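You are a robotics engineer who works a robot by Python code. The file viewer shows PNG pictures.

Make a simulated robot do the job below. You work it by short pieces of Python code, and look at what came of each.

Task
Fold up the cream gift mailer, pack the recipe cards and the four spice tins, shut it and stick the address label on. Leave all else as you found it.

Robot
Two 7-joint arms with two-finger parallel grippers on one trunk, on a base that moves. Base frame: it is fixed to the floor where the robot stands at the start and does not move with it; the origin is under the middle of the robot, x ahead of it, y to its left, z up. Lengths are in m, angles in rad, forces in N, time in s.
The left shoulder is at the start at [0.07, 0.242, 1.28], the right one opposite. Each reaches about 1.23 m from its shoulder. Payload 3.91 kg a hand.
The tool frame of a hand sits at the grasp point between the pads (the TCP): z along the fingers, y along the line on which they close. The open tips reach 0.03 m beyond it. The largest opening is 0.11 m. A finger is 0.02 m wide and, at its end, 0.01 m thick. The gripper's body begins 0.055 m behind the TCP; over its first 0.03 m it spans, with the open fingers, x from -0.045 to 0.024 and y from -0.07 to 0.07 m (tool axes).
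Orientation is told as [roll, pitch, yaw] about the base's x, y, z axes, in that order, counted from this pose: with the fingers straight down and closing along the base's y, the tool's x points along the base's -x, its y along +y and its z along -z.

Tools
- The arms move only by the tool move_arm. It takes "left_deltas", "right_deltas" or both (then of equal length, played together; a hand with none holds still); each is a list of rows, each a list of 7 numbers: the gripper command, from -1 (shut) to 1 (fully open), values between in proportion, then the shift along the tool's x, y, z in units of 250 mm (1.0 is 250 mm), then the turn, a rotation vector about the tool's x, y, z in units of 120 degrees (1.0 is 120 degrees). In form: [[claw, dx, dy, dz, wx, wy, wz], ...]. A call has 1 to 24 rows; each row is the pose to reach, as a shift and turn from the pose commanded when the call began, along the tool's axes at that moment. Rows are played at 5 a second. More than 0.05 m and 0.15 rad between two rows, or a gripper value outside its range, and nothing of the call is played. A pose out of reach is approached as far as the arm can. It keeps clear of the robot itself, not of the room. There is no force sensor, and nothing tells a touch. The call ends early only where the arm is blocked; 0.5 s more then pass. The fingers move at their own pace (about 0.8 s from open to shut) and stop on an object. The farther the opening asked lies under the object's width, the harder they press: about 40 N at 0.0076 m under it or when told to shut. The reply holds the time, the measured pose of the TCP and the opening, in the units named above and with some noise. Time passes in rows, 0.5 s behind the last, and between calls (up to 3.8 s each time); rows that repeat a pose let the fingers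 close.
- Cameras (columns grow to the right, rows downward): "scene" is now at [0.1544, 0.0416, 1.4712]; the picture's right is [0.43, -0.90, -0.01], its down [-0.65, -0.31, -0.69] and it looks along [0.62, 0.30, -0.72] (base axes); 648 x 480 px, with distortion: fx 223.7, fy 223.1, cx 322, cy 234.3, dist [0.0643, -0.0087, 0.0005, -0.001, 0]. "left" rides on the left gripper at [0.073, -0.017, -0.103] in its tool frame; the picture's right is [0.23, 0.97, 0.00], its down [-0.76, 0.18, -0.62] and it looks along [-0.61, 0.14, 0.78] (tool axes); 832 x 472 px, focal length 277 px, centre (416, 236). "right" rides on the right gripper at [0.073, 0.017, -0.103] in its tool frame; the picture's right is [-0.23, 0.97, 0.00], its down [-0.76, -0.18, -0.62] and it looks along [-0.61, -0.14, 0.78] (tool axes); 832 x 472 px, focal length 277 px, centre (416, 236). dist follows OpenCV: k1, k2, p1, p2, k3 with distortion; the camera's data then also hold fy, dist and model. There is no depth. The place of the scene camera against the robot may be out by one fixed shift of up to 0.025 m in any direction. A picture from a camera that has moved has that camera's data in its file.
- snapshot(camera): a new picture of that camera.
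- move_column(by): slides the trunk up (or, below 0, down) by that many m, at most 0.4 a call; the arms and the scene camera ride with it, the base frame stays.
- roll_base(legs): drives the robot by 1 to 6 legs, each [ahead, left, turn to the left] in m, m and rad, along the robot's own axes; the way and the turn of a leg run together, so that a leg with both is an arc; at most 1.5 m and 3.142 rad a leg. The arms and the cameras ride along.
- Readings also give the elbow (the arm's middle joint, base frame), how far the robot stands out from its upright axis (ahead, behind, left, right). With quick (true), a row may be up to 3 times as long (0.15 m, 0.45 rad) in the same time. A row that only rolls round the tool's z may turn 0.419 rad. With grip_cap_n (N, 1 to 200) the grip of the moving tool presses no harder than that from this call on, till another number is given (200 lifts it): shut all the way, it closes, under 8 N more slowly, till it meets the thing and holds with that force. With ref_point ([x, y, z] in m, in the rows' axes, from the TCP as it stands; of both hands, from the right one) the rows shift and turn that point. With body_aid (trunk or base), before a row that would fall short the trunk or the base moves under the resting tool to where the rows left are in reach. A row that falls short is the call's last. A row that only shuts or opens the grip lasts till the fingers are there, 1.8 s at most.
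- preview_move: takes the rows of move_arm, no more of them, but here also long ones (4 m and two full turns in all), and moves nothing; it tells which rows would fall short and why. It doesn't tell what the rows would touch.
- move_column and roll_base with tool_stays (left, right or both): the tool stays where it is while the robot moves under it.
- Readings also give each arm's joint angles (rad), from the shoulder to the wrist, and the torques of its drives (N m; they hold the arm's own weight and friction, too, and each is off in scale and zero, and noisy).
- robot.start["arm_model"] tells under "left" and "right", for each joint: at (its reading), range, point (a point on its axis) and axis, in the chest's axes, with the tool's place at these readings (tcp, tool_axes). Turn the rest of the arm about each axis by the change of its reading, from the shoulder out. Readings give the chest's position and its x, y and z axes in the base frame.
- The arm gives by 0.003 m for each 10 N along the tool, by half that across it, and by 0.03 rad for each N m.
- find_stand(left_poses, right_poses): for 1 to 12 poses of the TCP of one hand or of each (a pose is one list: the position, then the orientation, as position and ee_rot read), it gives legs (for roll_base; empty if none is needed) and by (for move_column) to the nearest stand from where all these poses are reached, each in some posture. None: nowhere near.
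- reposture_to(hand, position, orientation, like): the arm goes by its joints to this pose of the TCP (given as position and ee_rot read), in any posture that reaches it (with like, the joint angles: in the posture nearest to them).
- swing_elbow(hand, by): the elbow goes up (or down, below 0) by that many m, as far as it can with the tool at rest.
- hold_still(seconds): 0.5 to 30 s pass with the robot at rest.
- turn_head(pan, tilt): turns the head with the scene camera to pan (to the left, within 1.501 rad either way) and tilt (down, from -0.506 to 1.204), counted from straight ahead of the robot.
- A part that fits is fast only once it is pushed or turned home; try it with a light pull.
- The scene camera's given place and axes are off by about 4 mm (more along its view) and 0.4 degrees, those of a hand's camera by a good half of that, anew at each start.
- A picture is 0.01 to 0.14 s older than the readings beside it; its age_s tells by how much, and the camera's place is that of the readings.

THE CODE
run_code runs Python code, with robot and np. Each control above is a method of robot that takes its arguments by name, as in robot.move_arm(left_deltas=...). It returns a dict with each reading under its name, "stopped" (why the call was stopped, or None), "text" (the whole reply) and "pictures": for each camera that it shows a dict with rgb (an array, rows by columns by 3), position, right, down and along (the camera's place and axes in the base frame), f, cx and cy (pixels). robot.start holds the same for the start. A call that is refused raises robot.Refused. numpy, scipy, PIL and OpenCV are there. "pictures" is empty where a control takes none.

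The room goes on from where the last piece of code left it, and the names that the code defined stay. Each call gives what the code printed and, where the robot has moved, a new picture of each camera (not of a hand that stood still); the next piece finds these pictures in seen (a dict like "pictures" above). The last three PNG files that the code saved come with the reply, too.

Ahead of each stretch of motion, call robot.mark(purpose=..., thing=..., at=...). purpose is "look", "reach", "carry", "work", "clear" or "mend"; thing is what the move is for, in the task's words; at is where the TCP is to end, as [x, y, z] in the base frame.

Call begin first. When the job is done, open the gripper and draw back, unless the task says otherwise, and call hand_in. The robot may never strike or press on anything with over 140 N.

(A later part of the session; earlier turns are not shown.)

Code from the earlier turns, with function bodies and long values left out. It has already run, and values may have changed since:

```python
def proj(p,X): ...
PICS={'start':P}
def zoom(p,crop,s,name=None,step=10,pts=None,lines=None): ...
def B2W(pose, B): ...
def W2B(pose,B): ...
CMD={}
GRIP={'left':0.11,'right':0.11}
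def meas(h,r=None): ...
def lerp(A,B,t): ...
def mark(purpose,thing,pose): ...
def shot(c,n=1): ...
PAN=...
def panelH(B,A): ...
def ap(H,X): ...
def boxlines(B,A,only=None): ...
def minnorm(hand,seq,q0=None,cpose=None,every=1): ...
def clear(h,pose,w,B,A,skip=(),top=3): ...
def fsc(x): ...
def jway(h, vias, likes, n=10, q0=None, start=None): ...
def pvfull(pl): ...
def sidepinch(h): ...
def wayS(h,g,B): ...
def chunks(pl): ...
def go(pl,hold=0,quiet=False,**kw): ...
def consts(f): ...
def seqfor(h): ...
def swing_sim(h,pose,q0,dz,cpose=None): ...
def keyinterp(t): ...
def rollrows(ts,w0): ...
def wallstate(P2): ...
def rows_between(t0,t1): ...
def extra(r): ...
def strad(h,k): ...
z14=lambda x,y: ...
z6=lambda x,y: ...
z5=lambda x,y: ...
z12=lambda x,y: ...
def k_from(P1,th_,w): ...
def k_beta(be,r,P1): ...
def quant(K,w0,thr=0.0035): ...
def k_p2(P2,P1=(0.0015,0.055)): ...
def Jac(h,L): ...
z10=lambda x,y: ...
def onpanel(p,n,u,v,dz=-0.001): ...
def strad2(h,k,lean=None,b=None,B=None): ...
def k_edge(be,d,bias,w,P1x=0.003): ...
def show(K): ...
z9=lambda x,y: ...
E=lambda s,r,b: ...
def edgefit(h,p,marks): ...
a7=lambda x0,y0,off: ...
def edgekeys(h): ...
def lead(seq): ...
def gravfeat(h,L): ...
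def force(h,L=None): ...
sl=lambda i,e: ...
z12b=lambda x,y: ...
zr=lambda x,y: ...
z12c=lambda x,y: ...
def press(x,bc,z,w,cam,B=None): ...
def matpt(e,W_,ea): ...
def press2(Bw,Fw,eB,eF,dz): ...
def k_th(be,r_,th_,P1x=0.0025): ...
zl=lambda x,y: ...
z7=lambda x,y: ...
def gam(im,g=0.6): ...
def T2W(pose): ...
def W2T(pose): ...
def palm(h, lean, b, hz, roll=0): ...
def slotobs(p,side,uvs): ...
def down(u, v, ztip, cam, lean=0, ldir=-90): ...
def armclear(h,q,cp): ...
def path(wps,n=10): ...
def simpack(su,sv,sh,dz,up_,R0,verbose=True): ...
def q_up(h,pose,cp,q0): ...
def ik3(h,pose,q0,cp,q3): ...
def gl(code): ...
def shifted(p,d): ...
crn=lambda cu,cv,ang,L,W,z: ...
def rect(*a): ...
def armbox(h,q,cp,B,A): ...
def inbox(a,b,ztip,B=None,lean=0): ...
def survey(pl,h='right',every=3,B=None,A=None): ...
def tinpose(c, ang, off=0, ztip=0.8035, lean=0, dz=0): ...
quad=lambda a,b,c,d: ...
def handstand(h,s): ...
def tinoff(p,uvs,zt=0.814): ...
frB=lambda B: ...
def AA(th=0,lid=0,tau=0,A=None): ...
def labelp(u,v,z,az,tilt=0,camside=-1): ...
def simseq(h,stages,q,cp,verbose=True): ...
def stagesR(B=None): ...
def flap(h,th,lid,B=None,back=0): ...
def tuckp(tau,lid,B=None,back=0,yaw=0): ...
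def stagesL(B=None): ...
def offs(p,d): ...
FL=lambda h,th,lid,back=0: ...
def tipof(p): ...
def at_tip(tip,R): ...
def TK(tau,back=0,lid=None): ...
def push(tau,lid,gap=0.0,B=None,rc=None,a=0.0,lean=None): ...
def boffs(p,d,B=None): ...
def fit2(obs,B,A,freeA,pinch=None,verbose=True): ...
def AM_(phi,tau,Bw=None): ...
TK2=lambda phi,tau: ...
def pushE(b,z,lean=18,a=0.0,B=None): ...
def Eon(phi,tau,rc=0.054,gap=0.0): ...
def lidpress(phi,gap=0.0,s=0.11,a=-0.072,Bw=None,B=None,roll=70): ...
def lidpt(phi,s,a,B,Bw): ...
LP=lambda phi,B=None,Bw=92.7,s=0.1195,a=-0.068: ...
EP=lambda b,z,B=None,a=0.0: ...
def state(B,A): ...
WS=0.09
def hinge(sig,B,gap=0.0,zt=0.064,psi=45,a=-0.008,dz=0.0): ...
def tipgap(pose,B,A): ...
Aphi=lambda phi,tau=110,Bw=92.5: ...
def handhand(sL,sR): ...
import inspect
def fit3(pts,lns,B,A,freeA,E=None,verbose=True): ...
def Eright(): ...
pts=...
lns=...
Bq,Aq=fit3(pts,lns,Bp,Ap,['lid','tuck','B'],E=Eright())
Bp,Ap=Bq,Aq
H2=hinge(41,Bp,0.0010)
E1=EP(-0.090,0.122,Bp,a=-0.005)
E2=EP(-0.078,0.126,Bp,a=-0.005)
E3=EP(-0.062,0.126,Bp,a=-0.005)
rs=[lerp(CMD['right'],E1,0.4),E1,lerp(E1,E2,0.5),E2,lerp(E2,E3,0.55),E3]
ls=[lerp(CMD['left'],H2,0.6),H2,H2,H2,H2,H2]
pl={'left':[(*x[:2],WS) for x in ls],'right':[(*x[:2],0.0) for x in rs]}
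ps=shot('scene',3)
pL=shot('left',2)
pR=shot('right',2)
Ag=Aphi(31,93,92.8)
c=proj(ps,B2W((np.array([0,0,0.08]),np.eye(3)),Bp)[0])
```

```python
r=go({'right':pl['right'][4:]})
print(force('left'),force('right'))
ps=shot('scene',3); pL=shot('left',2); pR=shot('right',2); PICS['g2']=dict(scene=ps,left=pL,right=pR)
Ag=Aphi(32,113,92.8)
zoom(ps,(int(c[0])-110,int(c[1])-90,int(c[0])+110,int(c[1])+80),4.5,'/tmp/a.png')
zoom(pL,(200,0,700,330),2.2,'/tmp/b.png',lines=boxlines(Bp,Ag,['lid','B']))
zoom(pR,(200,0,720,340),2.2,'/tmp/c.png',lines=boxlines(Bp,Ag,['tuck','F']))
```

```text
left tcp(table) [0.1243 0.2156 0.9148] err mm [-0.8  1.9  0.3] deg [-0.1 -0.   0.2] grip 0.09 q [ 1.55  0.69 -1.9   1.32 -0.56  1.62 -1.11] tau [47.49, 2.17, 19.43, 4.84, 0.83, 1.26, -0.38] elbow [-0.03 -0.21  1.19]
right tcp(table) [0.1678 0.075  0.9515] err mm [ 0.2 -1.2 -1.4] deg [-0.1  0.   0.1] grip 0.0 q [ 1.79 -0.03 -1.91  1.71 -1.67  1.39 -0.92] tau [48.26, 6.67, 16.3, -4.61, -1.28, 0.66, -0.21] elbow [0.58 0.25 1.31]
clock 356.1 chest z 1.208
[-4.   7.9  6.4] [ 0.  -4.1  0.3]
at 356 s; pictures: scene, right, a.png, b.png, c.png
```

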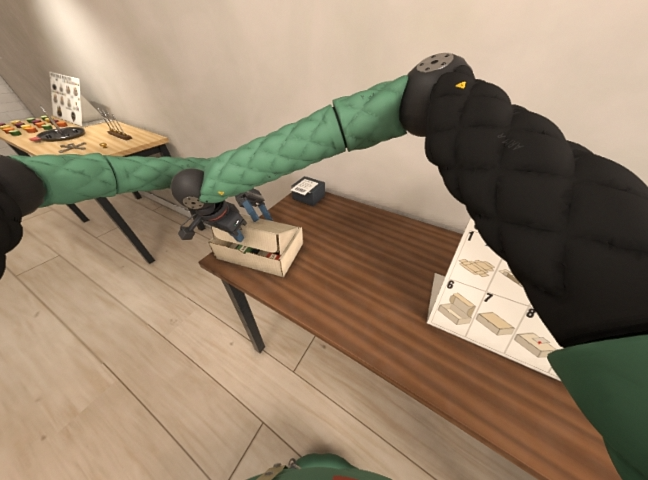

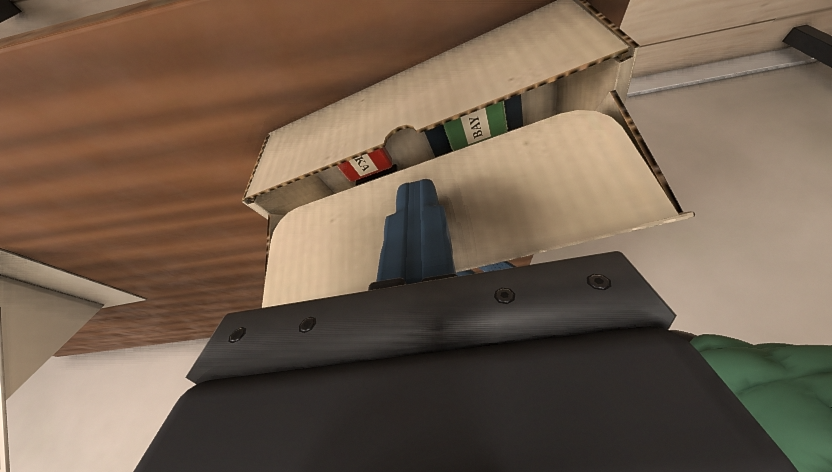

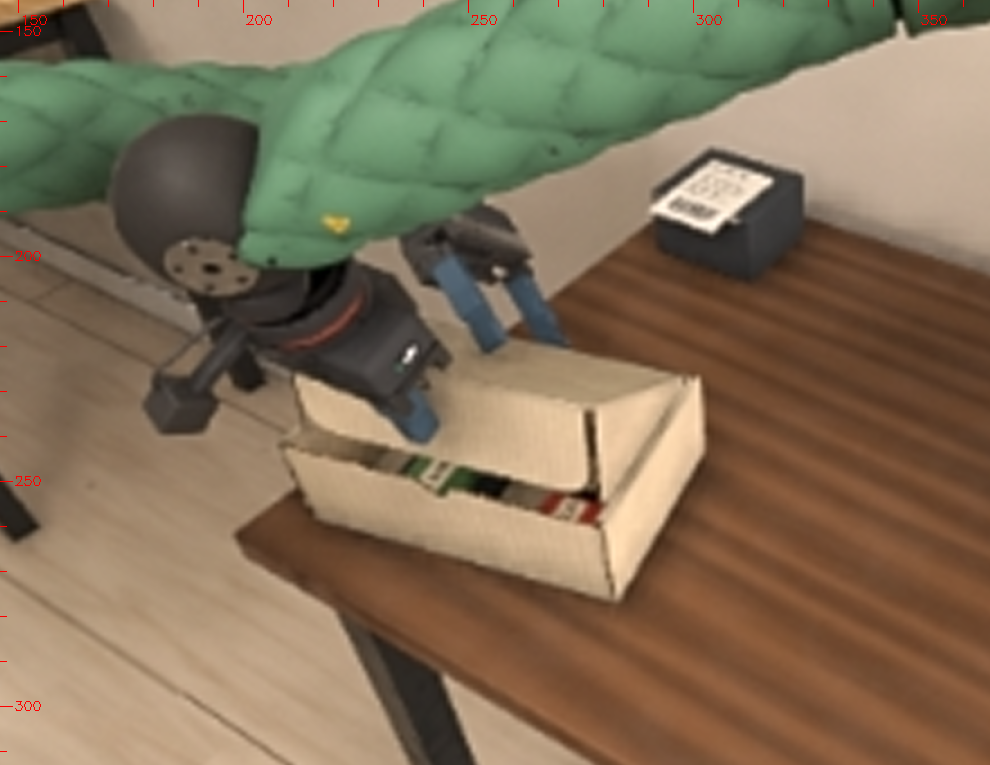

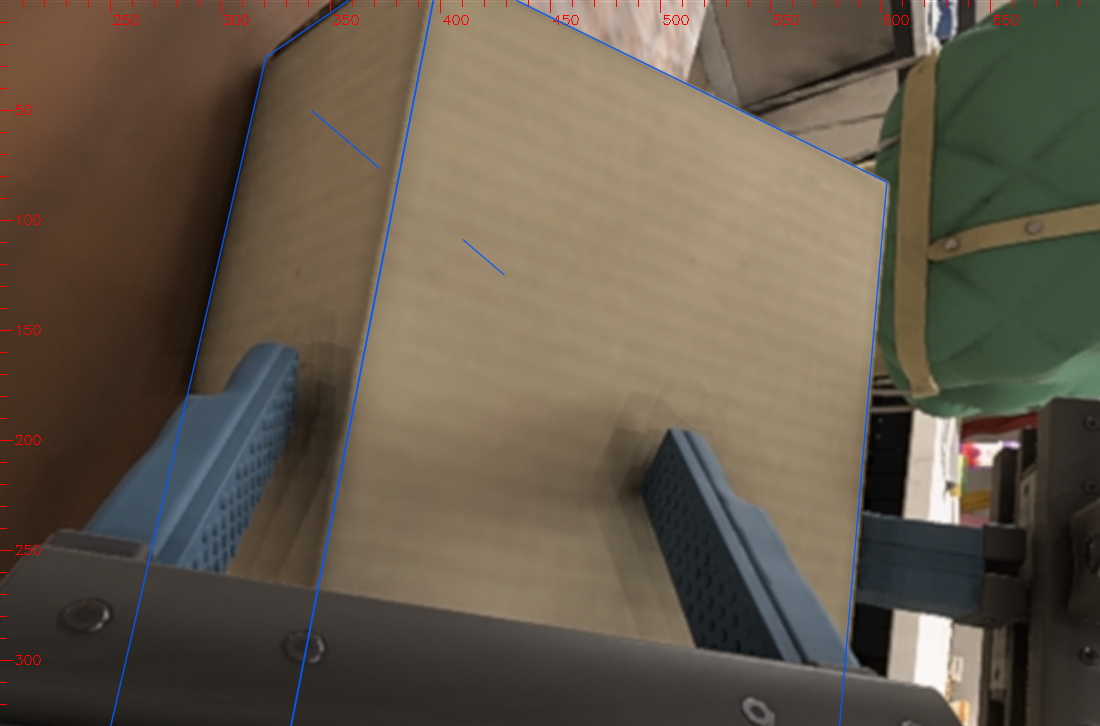

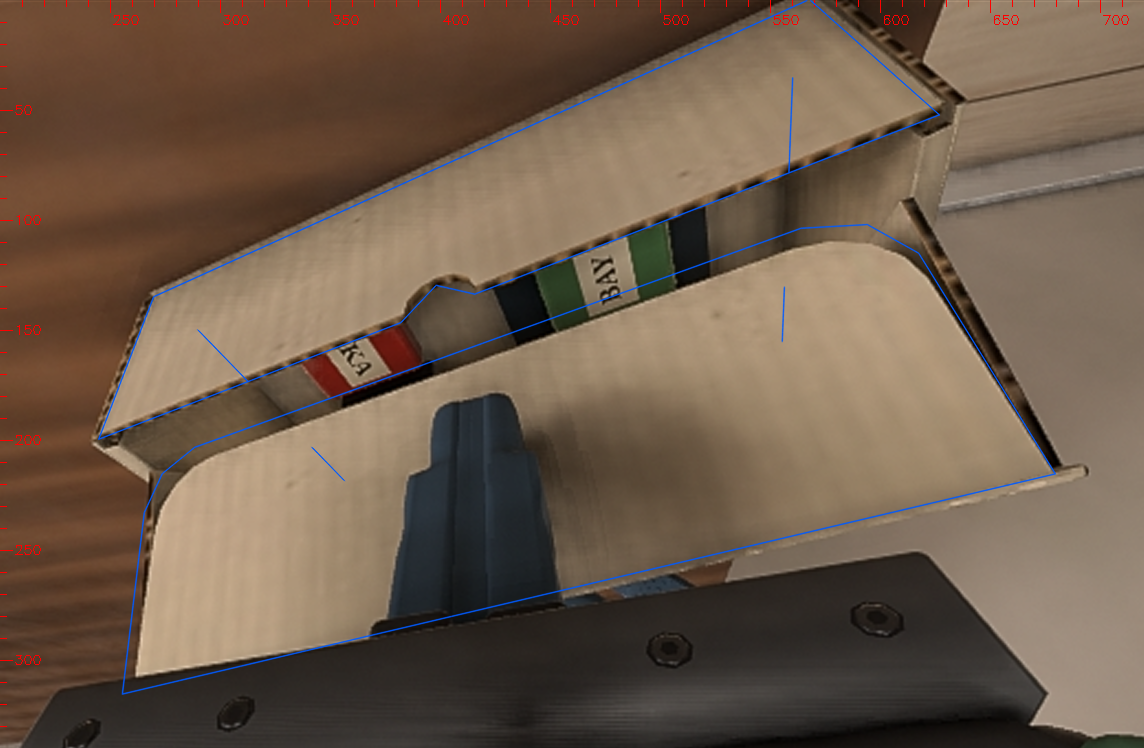

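```python
pts=[(pR,'F',[0.1247,-0.0812,0],200+150/2.2,293/2.2,1.5),(pR,'F',[0.1247,-0.1614,0],200+97/2.2,440/2.2,1.5),(pR,'F',[-0.1247,-0.1614,0],200+950/2.2,112/2.2,2),
     (pR,'lid',[-0.1178,0.3208,0],200+1085/2.2,470/2.2,3),
     (pL,'lid',[0.1178,0.3208,0],200+887/2.2,183/2.2,1.5),(pL,'B',[0.1247,0.0812,0],200+266/2.2,57/2.2,2)]
lns=[(pR,'tuck',[-0.09,0.395,0],[0.09,0.395,0],[(200+220/2.2,452/2.2),(200+780/2.2,250/2.2)],1.5),
     (pL,'B',[-0.05,0.1614,-0.001],[0.1,0.1614,-0.001],[(200+316/2.2,585/2.2),(200+428/2.2,5/2.2)],2)]
Bq,Aq=fit3(pts,lns,Bp,Aphi(32,113,92.8),['lid','tuck','B'],E=Eright())
state(Bq,Aq); print(tipgap(meas('left'),Bq,Aq))
from scipy.optimize import brentq
def sig_for(phi,B,gap,Bw,press=0.0005): return brentq(lambda s:tipgap(hinge(s,B,gap),B,Aphi(phi,100,Bw))[2]+press,3,60)
def Efor(phi,tau,B,Bw,r=0.040):
    X=ap(panelH(B,Aphi(phi,tau,Bw))['tuck'],np.array([-0.005,0.3208+r,-0.0015])); return W2B((X,np.eye(3)),B)[0]
for phi,tau in((32,117),(28,114),(24,111),(20,108),(18,106)):
    Hs=panelH(Bq,Aphi(phi,tau,Aq['B'])); tp=W2B((ap(Hs['tuck'],np.array([0,0.395,0])),np.eye(3)),Bq)[0]
    print(phi,tau,'sig',round(sig_for(phi,Bq,0.001,Aq['B']),1),'E',np.round(Efor(phi,tau,Bq,Aq['B']),4),'tip',np.round(tp,4))
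```

```text
B [ 0.1598  0.1552 11.2182] {'lid': 54.5, 'tuck': 115.8, 'B': 93.7} res [ 0.7 -0.6 -0.5 -1.1 -2.3 -0.2  1.8 -0.4 -1.  -0.3 -1.1  0.2 -0.1  1.3  1.2  0.4  1.9]
phi 31.9 tau 115.8 E on tuck [-0.005   0.3605  0.0004] E in box [-0.005  -0.0631  0.1246] tuck tip [ 0.     -0.0672  0.0903]
left tip corners on lid [[-0.0086, 0.1829, 0.0041], [-0.0085, 0.2007, 0.0012], [0.0034, 0.1809, -0.0078], [0.0035, 0.1987, -0.0107]]
[-0.0083  0.0748  0.0035]
32 117 sig 39.5 E [-0.005  -0.0641  0.1247] tip [ 0.     -0.0656  0.0905]
28 114 sig 36.0 E [-0.005 -0.069  0.115] tip [ 0.     -0.0698  0.0808]
24 111 sig 32.6 E [-0.005  -0.0731  0.1049] tip [-0.     -0.0734  0.0707]
20 108 sig 29.0 E [-0.005  -0.0766  0.0946] tip [ 0.     -0.0763  0.0603]
18 106 sig 27.2 E [-0.005  -0.0784  0.0893] tip [ 0.     -0.0781  0.0551]
at 356 s; pictures: none, as the robot has not moved
```

```python
Bp,Ap=Bq,Aq
ls=[hinge(s,Bp,g) for s,g in((38.5,0.001),(35.5,0.001),(32.3,0.0015),(30.0,0.002))]
rs=[EP(b,z,Bp,a=-0.005) for b,z in((-0.0645,0.119),(-0.0685,0.110),(-0.072,0.101),(-0.0745,0.0945))]
pl={'left':[(*x[:2],WS) for x in ls],'right':[(*x[:2],0.0) for x in rs]}
print(clear('right',rs[-1],0,Bp,Aphi(20,108,93),top=4),clear('left',ls[-1],WS,Bp,Aphi(20,108,93),top=4),handhand(pl['left'][-1],pl['right'][-1]))
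mark('work','mailer lid',rs[-1])
r=go(pl)
print(force('left'),force('right'))
ps=shot('scene',3); pL=shot('left',2); pR=shot('right',2); PICS['g3']=dict(scene=ps,left=pL,right=pR)
Ag=Aphi(20,108,93)
zoom(ps,(int(c[0])-110,int(c[1])-90,int(c[0])+110,int(c[1])+80),4.5,'/tmp/a.png')
zoom(pL,(200,0,700,330),2.2,'/tmp/b.png',lines=boxlines(Bp,Ag,['lid','B']))
zoom(pR,(200,0,720,340),2.2,'/tmp/c.png',lines=boxlines(Bp,Ag,['lid','F']))
```

```text
[(-2, 'tuck', 'tip+'), (7, 'lid', 'fin+'), (10, 'F', 'tip+'), (66, 'dL', 'body')] [(1, 'lid', 'tip+'), (3, 'B', 'tip-'), (34, 'iL', 'block'), (34, 'sL', 'block')] 0.069
left tcp(table) [0.1252 0.2058 0.9118] err mm [-1.7  0.3  1.3] deg [-0.  -0.1  0.2] grip 0.0898 q [ 1.55  0.76 -1.86  1.42 -0.64  1.48 -1.21] tau [47.27, 3.01, 21.81, 2.88, 0.6, 0.75, -0.44] elbow [-0.04 -0.24  1.19]
right tcp(table) [0.1711 0.0622 0.9215] err mm [ 1.1 -1.5  0.1] deg [0. 0. 0.] grip 0.0 q [ 1.76 -0.04 -1.94  1.71 -1.7   1.37 -0.88] tau [48.4, 6.16, 17.24, -5.01, -0.63, 0.45, -0.36] elbow [0.58 0.25 1.3 ]
clock 357.2 chest z 1.2079
[0.1 3.2 5.4] [ 1.1 -4.  -1.1]
at 357 s; pictures: scene, right, left, a.png, b.png, c.png
```

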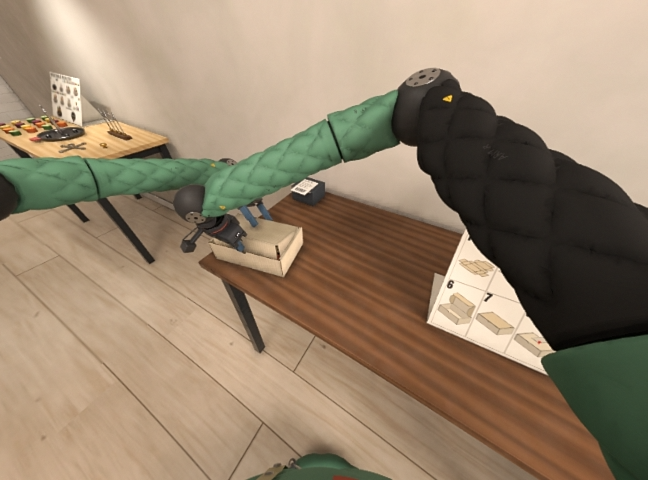

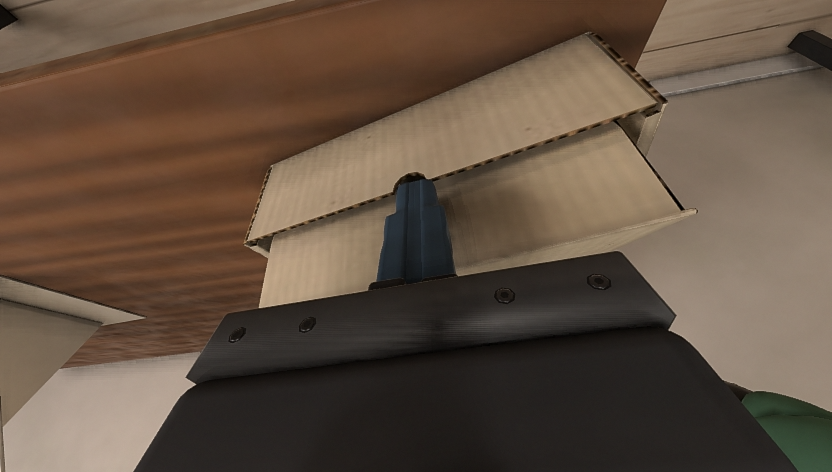

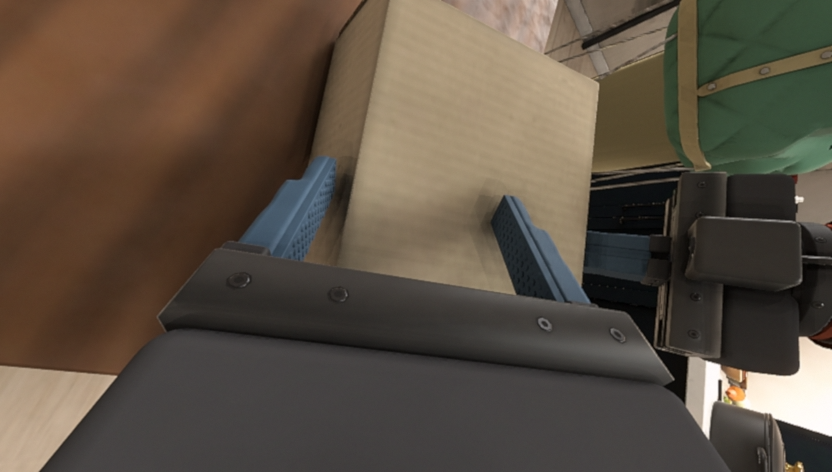

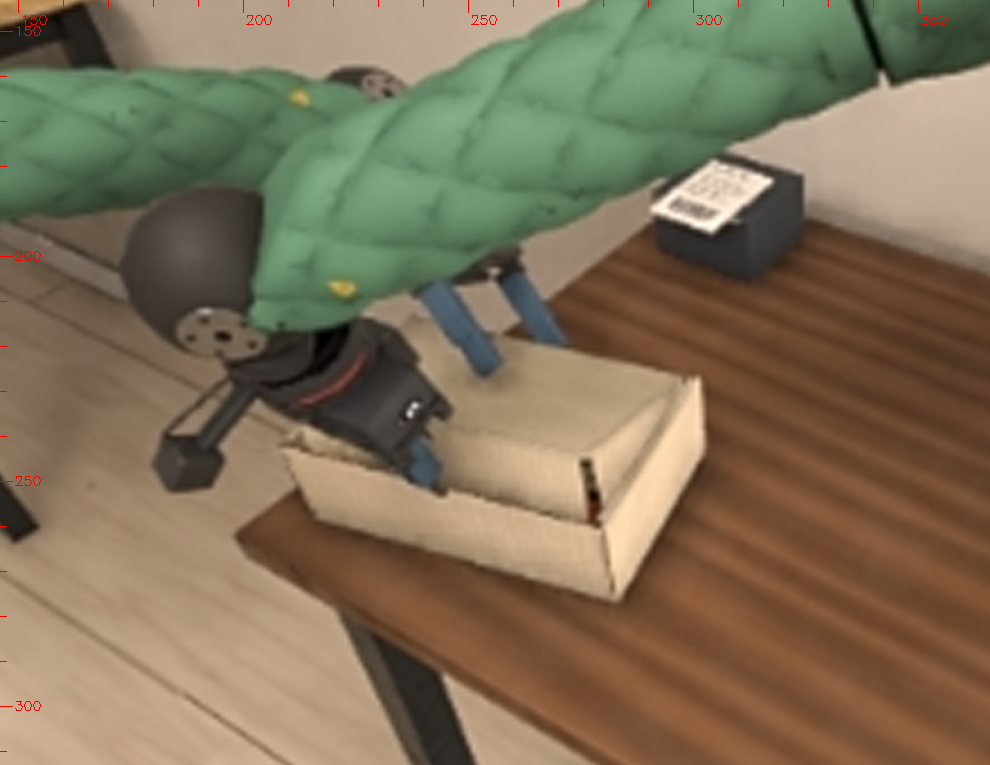

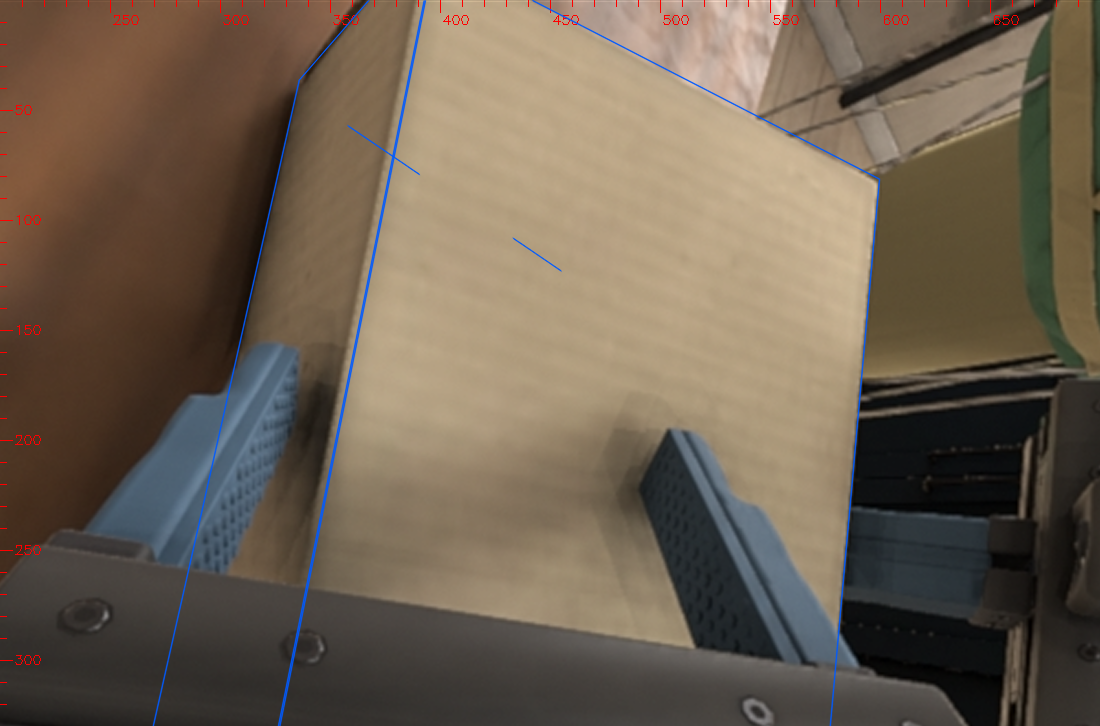

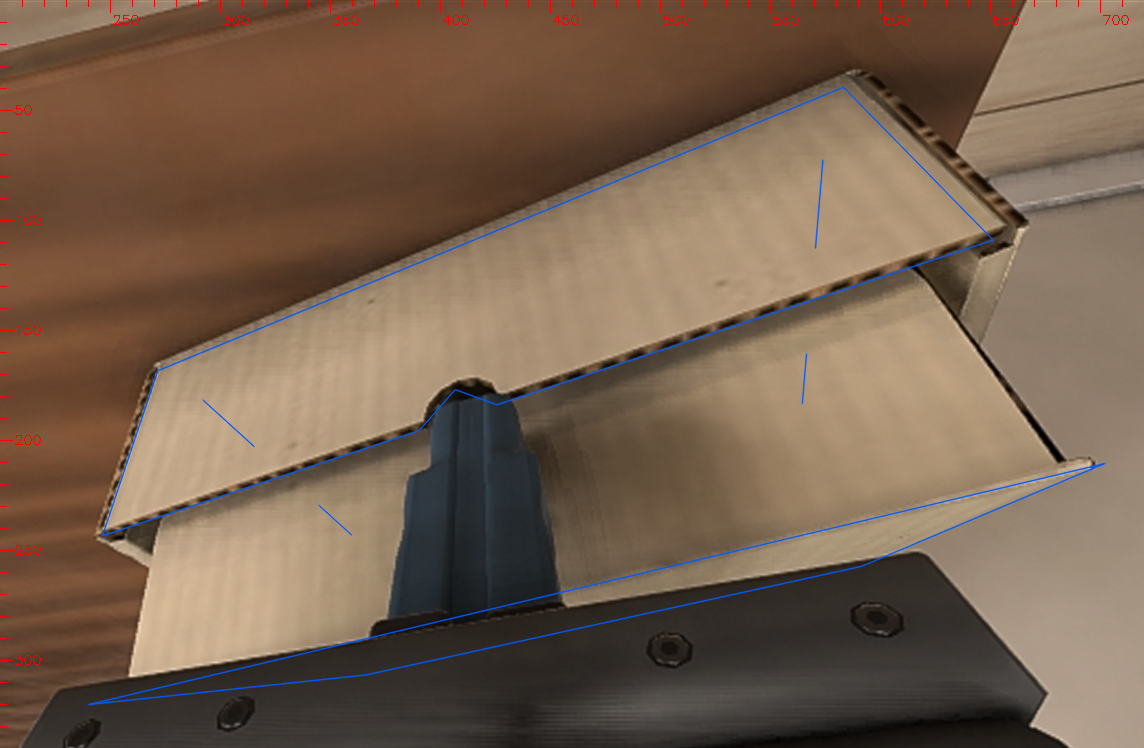

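```python
print([round(sig_for(p_,Bp,0.005,91.5),1) for p_ in(15,10,7,5,2,0)])
ls=[hinge(s,Bp,g) for s,g in((29,0.003),(25,0.004),(20.5,0.005),(17,0.006),(16.5,0.006))]
rs=[EP(b,z,Bp,a=a_) for b,z,a_ in((-0.083,0.097,-0.005),(-0.089,0.108,-0.004),(-0.088,0.122,-0.002),(-0.072,0.124,0),(-0.056,0.114,0))]
pl={'left':[(*x[:2],WS) for x in ls],'right':[(*x[:2],0.0) for x in rs]}
for l_,r_,ph in zip(pl['left'],pl['right'],(19,14.5,9.5,5.5,5)):
    A_=Aphi(ph,90+ph,92); print(clear('right',r_[:2],0,Bp,A_,top=2),clear('left',l_[:2],WS,Bp,A_,top=3),handhand(l_,r_))
print(pvfull(pl))
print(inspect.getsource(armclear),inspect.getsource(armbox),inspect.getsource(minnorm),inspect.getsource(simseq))
```

```text
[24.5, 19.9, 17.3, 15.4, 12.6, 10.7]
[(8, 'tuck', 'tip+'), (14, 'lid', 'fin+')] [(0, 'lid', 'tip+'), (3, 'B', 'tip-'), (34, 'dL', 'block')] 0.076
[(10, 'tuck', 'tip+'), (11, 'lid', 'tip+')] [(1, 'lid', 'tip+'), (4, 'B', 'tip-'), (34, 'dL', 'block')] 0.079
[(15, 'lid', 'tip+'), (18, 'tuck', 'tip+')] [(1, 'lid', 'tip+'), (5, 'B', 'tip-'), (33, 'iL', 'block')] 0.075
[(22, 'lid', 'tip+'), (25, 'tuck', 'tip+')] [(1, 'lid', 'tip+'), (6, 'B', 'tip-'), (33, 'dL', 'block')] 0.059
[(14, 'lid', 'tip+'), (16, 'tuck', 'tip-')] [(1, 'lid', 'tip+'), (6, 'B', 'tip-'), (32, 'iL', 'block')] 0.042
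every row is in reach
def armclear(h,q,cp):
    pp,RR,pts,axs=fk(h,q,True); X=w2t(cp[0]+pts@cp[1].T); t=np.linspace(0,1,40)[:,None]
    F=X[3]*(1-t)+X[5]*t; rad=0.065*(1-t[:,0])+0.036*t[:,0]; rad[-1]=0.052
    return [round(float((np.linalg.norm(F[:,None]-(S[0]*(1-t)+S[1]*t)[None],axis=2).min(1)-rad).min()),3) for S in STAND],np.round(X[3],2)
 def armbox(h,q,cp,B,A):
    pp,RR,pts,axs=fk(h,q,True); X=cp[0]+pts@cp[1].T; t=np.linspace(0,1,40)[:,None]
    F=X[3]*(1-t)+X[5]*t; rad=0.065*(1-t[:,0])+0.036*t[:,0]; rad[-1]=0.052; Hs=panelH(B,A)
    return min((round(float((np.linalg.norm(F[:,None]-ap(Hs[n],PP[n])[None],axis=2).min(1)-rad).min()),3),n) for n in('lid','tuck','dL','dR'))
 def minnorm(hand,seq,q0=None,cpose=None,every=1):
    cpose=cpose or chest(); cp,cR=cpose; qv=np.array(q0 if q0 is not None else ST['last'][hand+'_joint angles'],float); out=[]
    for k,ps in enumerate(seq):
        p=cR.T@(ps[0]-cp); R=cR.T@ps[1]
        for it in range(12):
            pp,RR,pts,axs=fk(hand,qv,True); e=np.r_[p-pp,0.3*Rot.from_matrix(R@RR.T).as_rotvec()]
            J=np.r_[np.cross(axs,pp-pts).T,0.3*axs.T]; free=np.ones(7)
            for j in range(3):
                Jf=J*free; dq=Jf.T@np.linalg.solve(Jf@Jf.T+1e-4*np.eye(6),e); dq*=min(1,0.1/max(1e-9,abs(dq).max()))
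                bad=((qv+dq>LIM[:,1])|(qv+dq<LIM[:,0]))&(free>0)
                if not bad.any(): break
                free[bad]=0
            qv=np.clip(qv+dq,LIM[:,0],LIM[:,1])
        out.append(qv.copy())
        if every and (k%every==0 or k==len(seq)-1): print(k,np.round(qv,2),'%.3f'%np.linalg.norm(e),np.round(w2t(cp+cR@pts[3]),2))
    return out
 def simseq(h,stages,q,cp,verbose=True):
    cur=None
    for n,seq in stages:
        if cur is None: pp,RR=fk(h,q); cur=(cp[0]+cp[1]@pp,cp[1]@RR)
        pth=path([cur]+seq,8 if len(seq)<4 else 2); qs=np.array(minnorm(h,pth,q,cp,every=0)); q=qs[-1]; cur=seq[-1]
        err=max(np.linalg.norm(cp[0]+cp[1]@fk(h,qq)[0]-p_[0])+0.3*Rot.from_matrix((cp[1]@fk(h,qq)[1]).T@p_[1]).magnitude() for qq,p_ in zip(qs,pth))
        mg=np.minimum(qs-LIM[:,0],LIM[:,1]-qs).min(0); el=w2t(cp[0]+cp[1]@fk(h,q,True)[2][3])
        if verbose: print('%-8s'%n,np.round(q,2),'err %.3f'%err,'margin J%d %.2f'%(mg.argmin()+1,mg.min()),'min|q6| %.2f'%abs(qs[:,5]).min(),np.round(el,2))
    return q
at 357 s; pictures: scene
```

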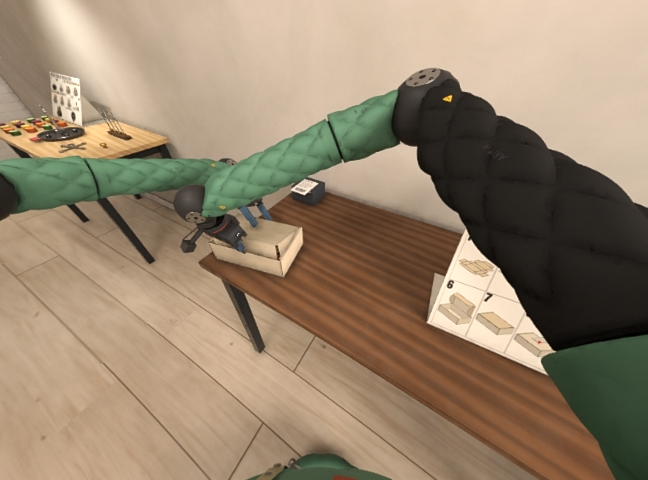

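```python
mark('work','mailer lid',ls[-1])
r=go(pl)
print(force('left'),force('right'))
ps=shot('scene',3); pL=shot('left',2); pR=shot('right',2); PICS['g4']=dict(scene=ps,left=pL,right=pR)
Ag=Aphi(5,95,91)
zoom(ps,(int(c[0])-110,int(c[1])-90,int(c[0])+110,int(c[1])+80),4.5,'/tmp/a.png')
zoom(pL,(200,0,700,330),2.2,'/tmp/b.png',lines=boxlines(Bp,Ag,['lid','B']))
zoom(pR,(200,0,720,340),2.2,'/tmp/c.png',lines=boxlines(Bp,Ag,['lid','F']))
```

```text
left tcp(table) [0.1252 0.2005 0.9052] err mm [-2.8  0.7  2. ] deg [-0.9 -0.3 -0.2] grip 0.0898 q [ 1.53  0.82 -1.83  1.51 -0.72  1.32 -1.33] tau [40.62, 2.23, 18.36, 3.65, -0.53, 0.32, -0.65] elbow [-0.05 -0.27  1.19]
right tcp(table) [0.1707 0.0823 0.9393] err mm [-0.7 -0.6 -1.6] deg [0. 0. 0.] grip 0.0 q [ 1.77 -0.02 -1.93  1.71 -1.69  1.37 -0.92] tau [48.63, 3.54, 19.21, -1.56, -0.12, 0.1, -0.26] elbow [0.58 0.25 1.31]
clock 358.7 chest z 1.2119
[-0.5  1.5 12.7] [-2.   1.6 -3.1]
at 359 s; pictures: scene, right, left, a.png, b.png, c.png
```

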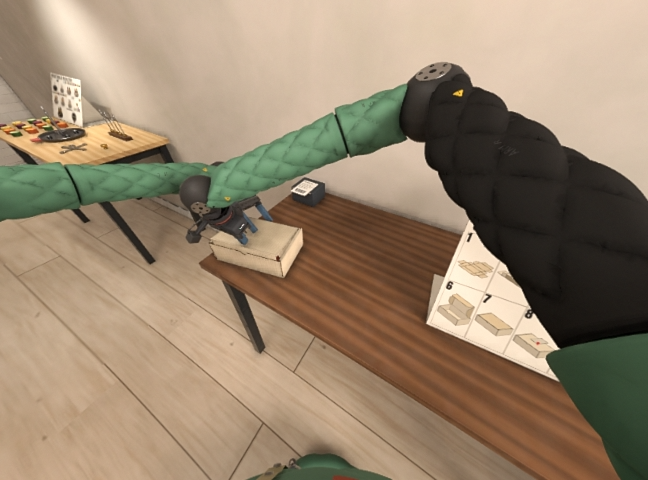

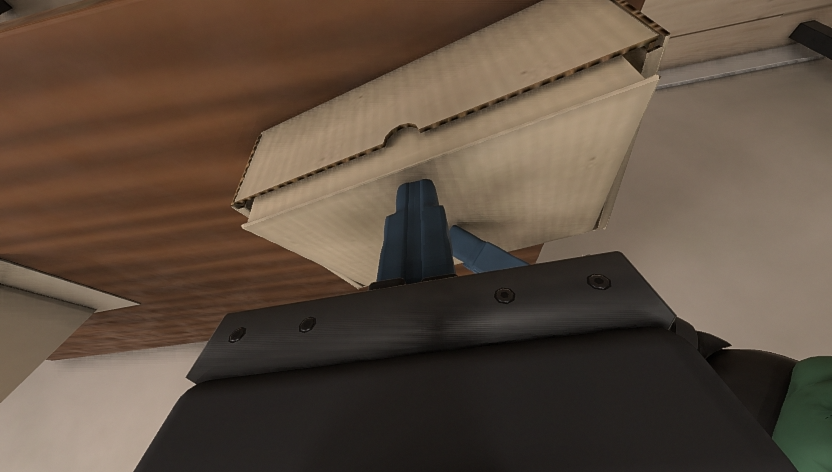

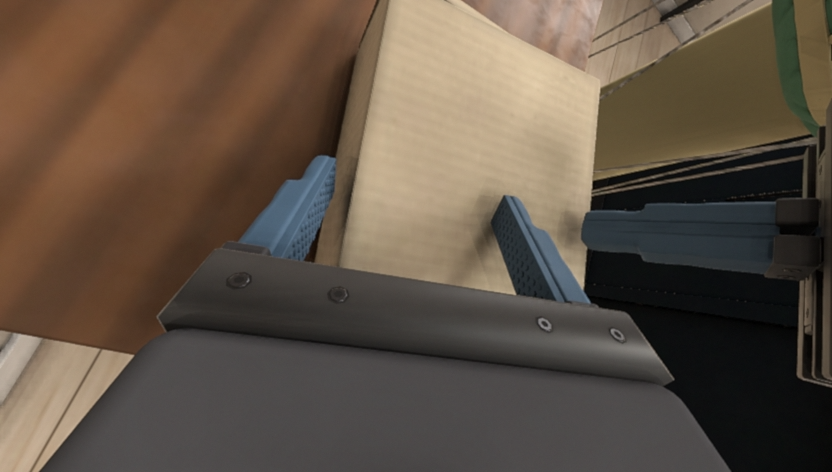

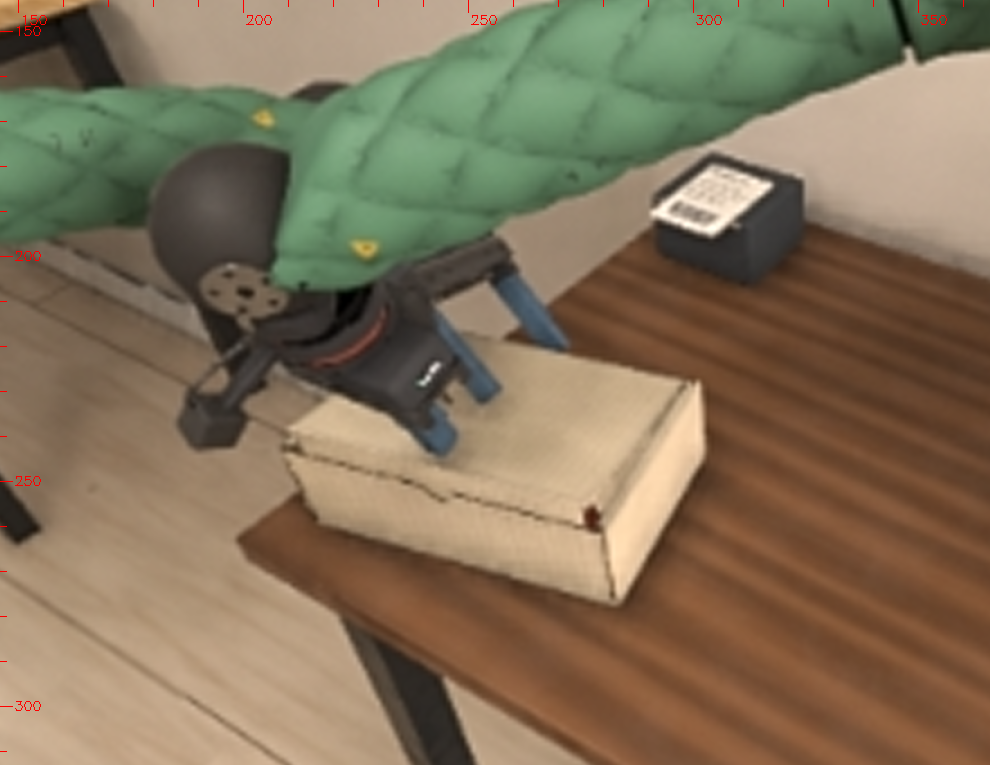

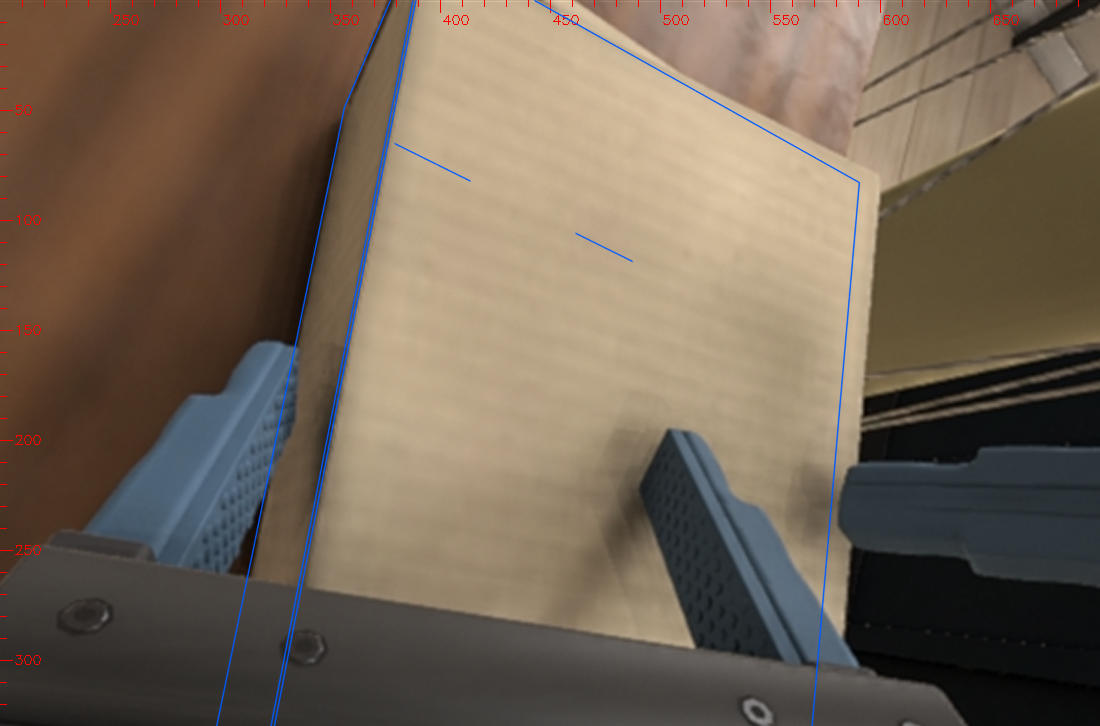

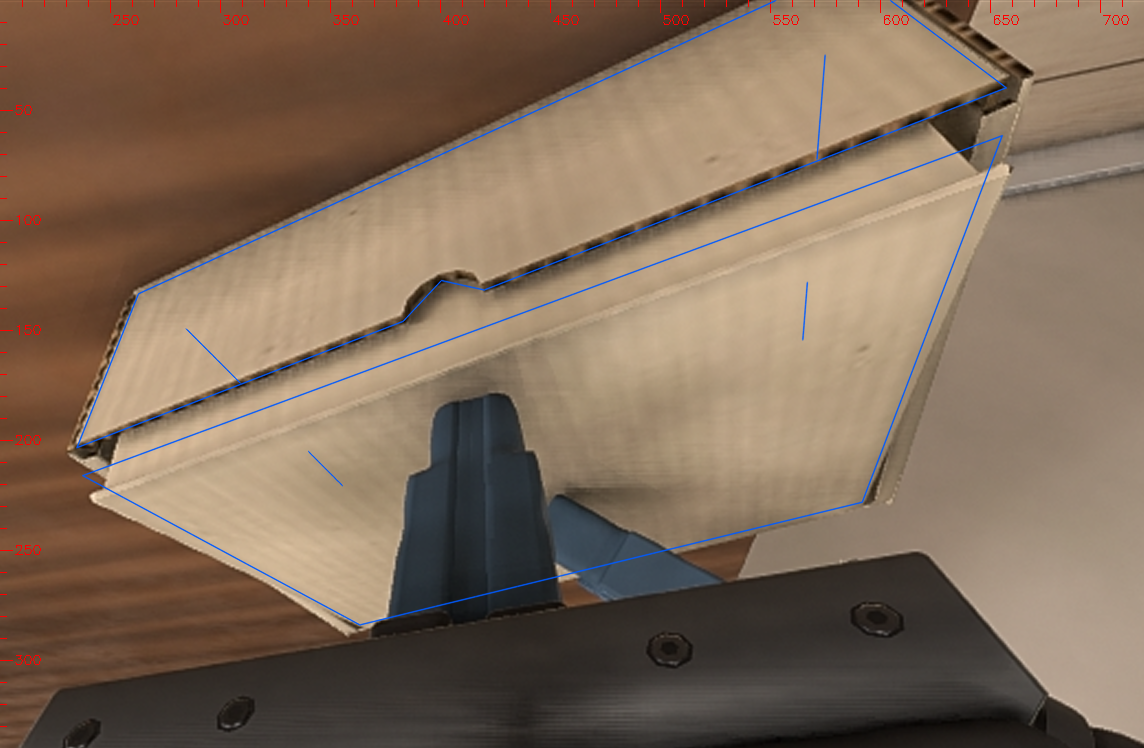

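```python
P1=EP(-0.054,0.0955,Bp); P2=EP(-0.054,0.0835,Bp)
print(handhand((*CMD['left'],WS),(*P2,0)))
mark('work','mailer lid',P2)
r=go({'right':[(*lerp(CMD['right'],P1,0.55)[:2],0.0),(*P1,0.0)]})
print(force('left'),force('right'))
fz=force('right')[2]
if fz<18:
    r=go({'right':[(*lerp(P1,P2,0.6)[:2],0.0),(*P2,0.0)]})
    print(force('left'),force('right'))
print('E',np.round(W2B((Eright(),np.eye(3)),Bp)[0],4))
ps=shot('scene',3); pL=shot('left',2); pR=shot('right',2); PICS['g5']=dict(scene=ps,left=pL,right=pR)
Ag=Aphi(0,90,90)
zoom(ps,(int(c[0])-110,int(c[1])-90,int(c[0])+110,int(c[1])+80),4.5,'/tmp/a.png')
zoom(pL,(200,0,700,330),2.2,'/tmp/b.png',lines=boxlines(Bp,Ag,['lid','B']))
zoom(pR,(200,0,720,340),2.2,'/tmp/c.png',lines=boxlines(Bp,Ag,['lid','F']))
```

```text
0.041
left tcp(table) [0.1273 0.1999 0.9023] err mm [-0.7  0.1 -0.9] deg [-0.4 -0.1 -0.2] grip 0.0896 q [ 1.53  0.82 -1.83  1.51 -0.73  1.31 -1.33] tau [49.39, 2.17, 26.53, 3.89, 1.3, 0.37, -0.33] elbow [-0.05 -0.27  1.19]
right tcp(table) [0.1699 0.0828 0.9242] err mm [-1.  -2.   1.8] deg [ 0.1 -0.2  0. ] grip 0.0 q [ 1.75 -0.02 -1.94  1.7  -1.71  1.36 -0.92] tau [41.86, 3.91, 13.3, -4.34, -0.64, 0.05, -0.35] elbow [0.58 0.25 1.3 ]
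clock 359.5 chest z 1.2126
[-0.6  0.3 -0.8] [ 3.2 -3.3 10.1]
left tcp(table) [0.1295 0.2003 0.9044] err mm [1.5 0.5 1.2] deg [-0.2  0.1 -0.1] grip 0.0896 q [ 1.52  0.82 -1.83  1.5  -0.73  1.31 -1.34] tau [47.51, 0.79, 26.1, 3.3, 1.51, 0.33, -0.36] elbow [-0.05 -0.27  1.19]
right tcp(table) [0.17   0.0824 0.9226] err mm [-1.  -2.4 12.2] deg [0.3 0.3 0.1] grip 0.0 q [ 1.75 -0.03 -1.94  1.69 -1.71  1.36 -0.92] tau [24.05, -1.78, 1.54, -0.24, 1.31, -1.7, -0.5] elbow [0.58 0.25 1.29]
clock 360.3 chest z 1.2123
[-1.1 -1.5  1.3] [ 4.7  0.7 38.9]
E [-0.0015 -0.056   0.0958]
at 360 s; pictures: scene, right, a.png, b.png, c.png
```

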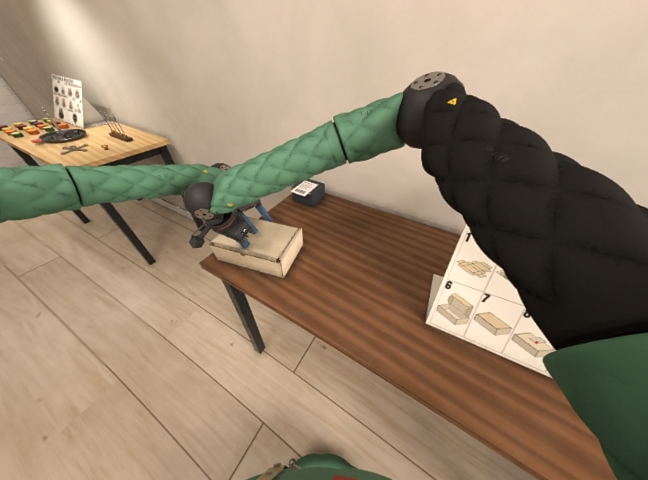

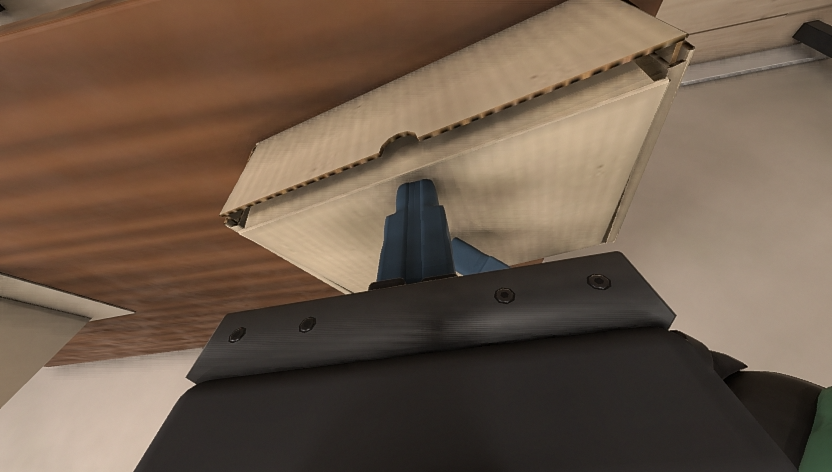

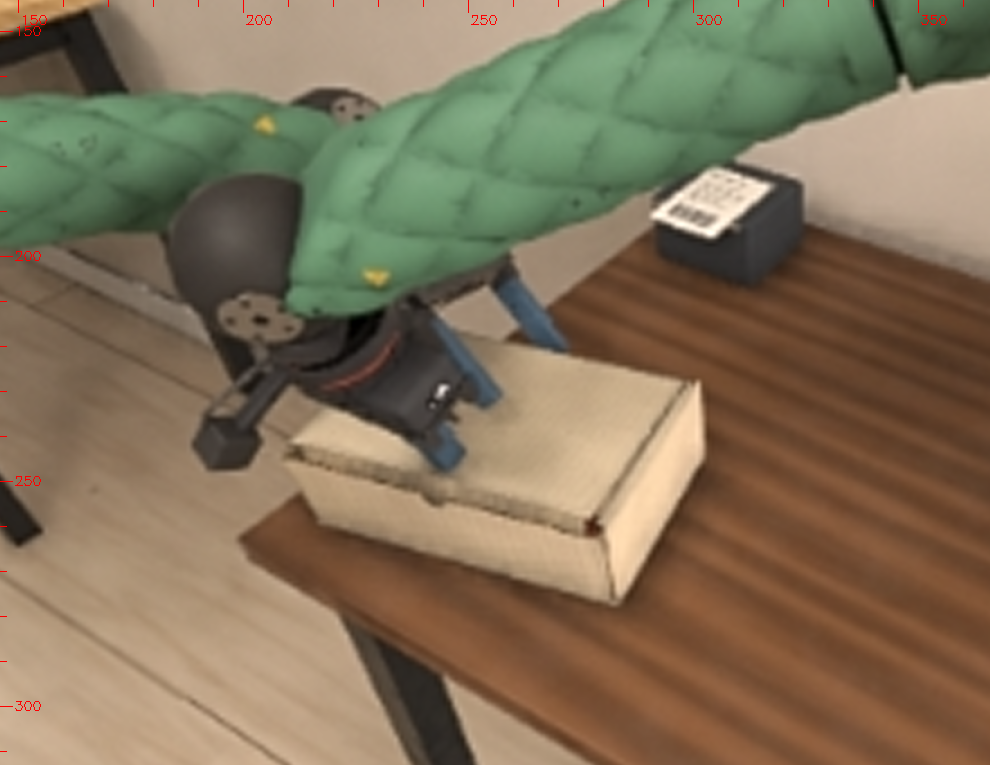

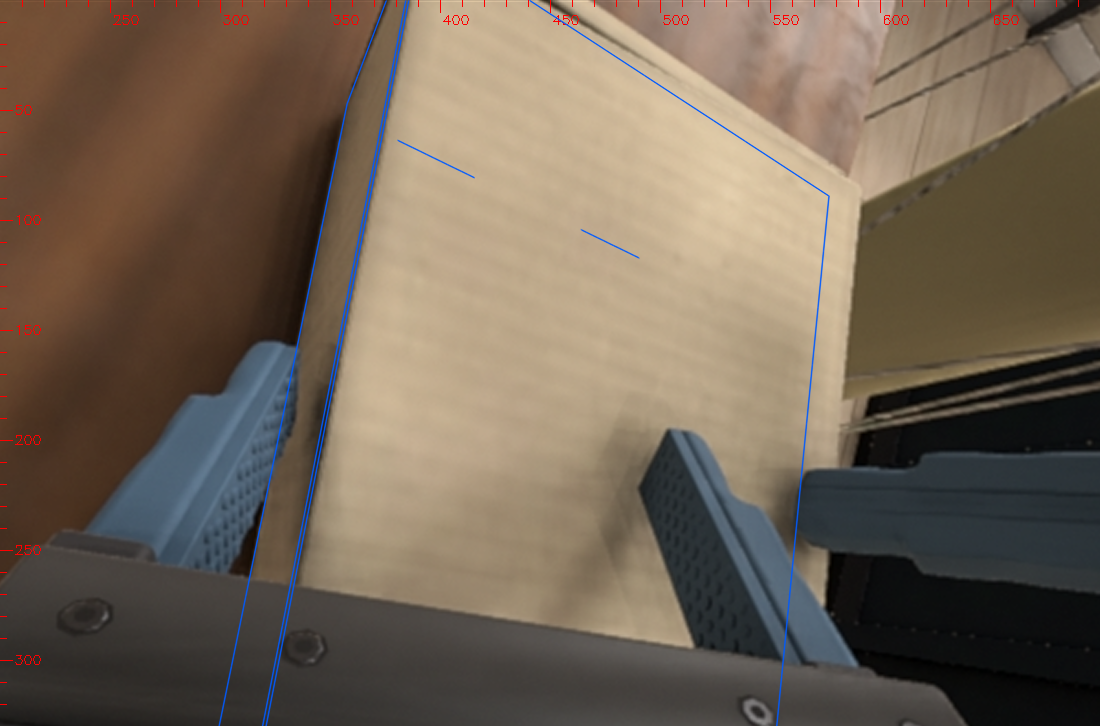

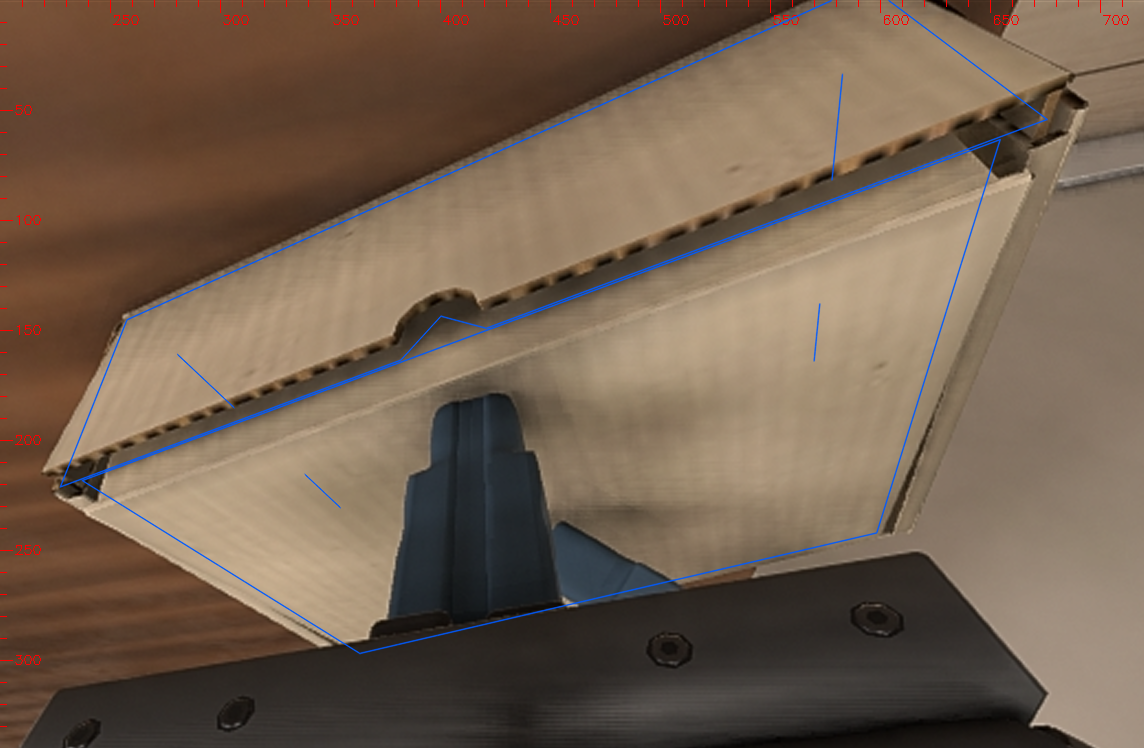

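```python
print(list(PICS.keys()))
pts=[(pR,'F',[0.1247,-0.0812,0],200+124/2.2,318/2.2,1.5),(pR,'F',[0.1247,-0.1614,0],200+44/2.2,473/2.2,1.5),(pR,'F',[-0.1247,-0.1614,0],200+1072/2.2,77/2.2,2),
     (pR,'lid',[-0.1178,0.3208,0],200+1030/2.2,175/2.2,2),(pR,'lid',[0.1178,0.3208,0],200+87/2.2,512/2.2,2),(pR,'oL',[-0.2089,-0.0812,0],200+1087/2.2,105/2.2,2),
     (pL,'lid',[0.1178,0.3208,0],200+860/2.2,190/2.2,1.5),(pL,'B',[0.1247,0.0812,0],200+348/2.2,100/2.2,3)]
lns=[(pL,'B',[-0.05,0.1614,-0.001],[0.1,0.1614,-0.001],[(200+297/2.2,585/2.2),(200+405/2.2,5/2.2)],2)]
Bq,Aq=fit3(pts,lns,Bp,Aphi(4,93,90),['lid','B','F'])
print('phi',180-Aq['B']-Aq['lid'],'C',np.round(W2B((ap(panelH(Bq,Aq)['lid'],np.array([0,0.3208,0])),np.eye(3)),Bq)[0],4))
zoom(dict(rgb=gam(pR['rgb'],0.7)),(560,0,720,130),7,'/tmp/a.png')
zoom(dict(rgb=gam(pR['rgb'],0.7)),(200,130,340,260),7,'/tmp/b.png')
zoom(dict(rgb=gam(PICS['g2']['right']['rgb'],0.6)),(230,20,660,240),3,'/tmp/c.png')
```

```text
['start', 'mid', 'front', 's2', 'pre', 'baseL', 'baseR', 'r1', 'l1', 'lockL', 'lockR', 'lockS', 'upS', 'upL', 'upR', 'preS', 'preR', 'preL', 'k0S', 'k0R', 'k1R', 'k2R', 'k3R', 'k4R', 'k5R', 'k6R', 'k7R', 'k8R', 'k9R', 'f0', 'f1', 'f2', 'f3', 'f4', 'f5', 'f6', 'f7', 'g0', 'g1', 'g2', 'g3', 'g4', 'g5']
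B [ 0.1585  0.1531 11.2368] {'lid': 86.8, 'B': 89.7, 'F': 86.4} res [ 0.6 -2.7 -0.  -0.2 -0.3  0.   2.3 -1.9 -1.9 -0.7 -2.   0.5 -1.4 -2.  -0.2  1.9  2.3  0.9]
phi 3.470854811049236 C [-0.     -0.0776  0.0898]
at 360 s; pictures: a.png, b.png, c.png
```

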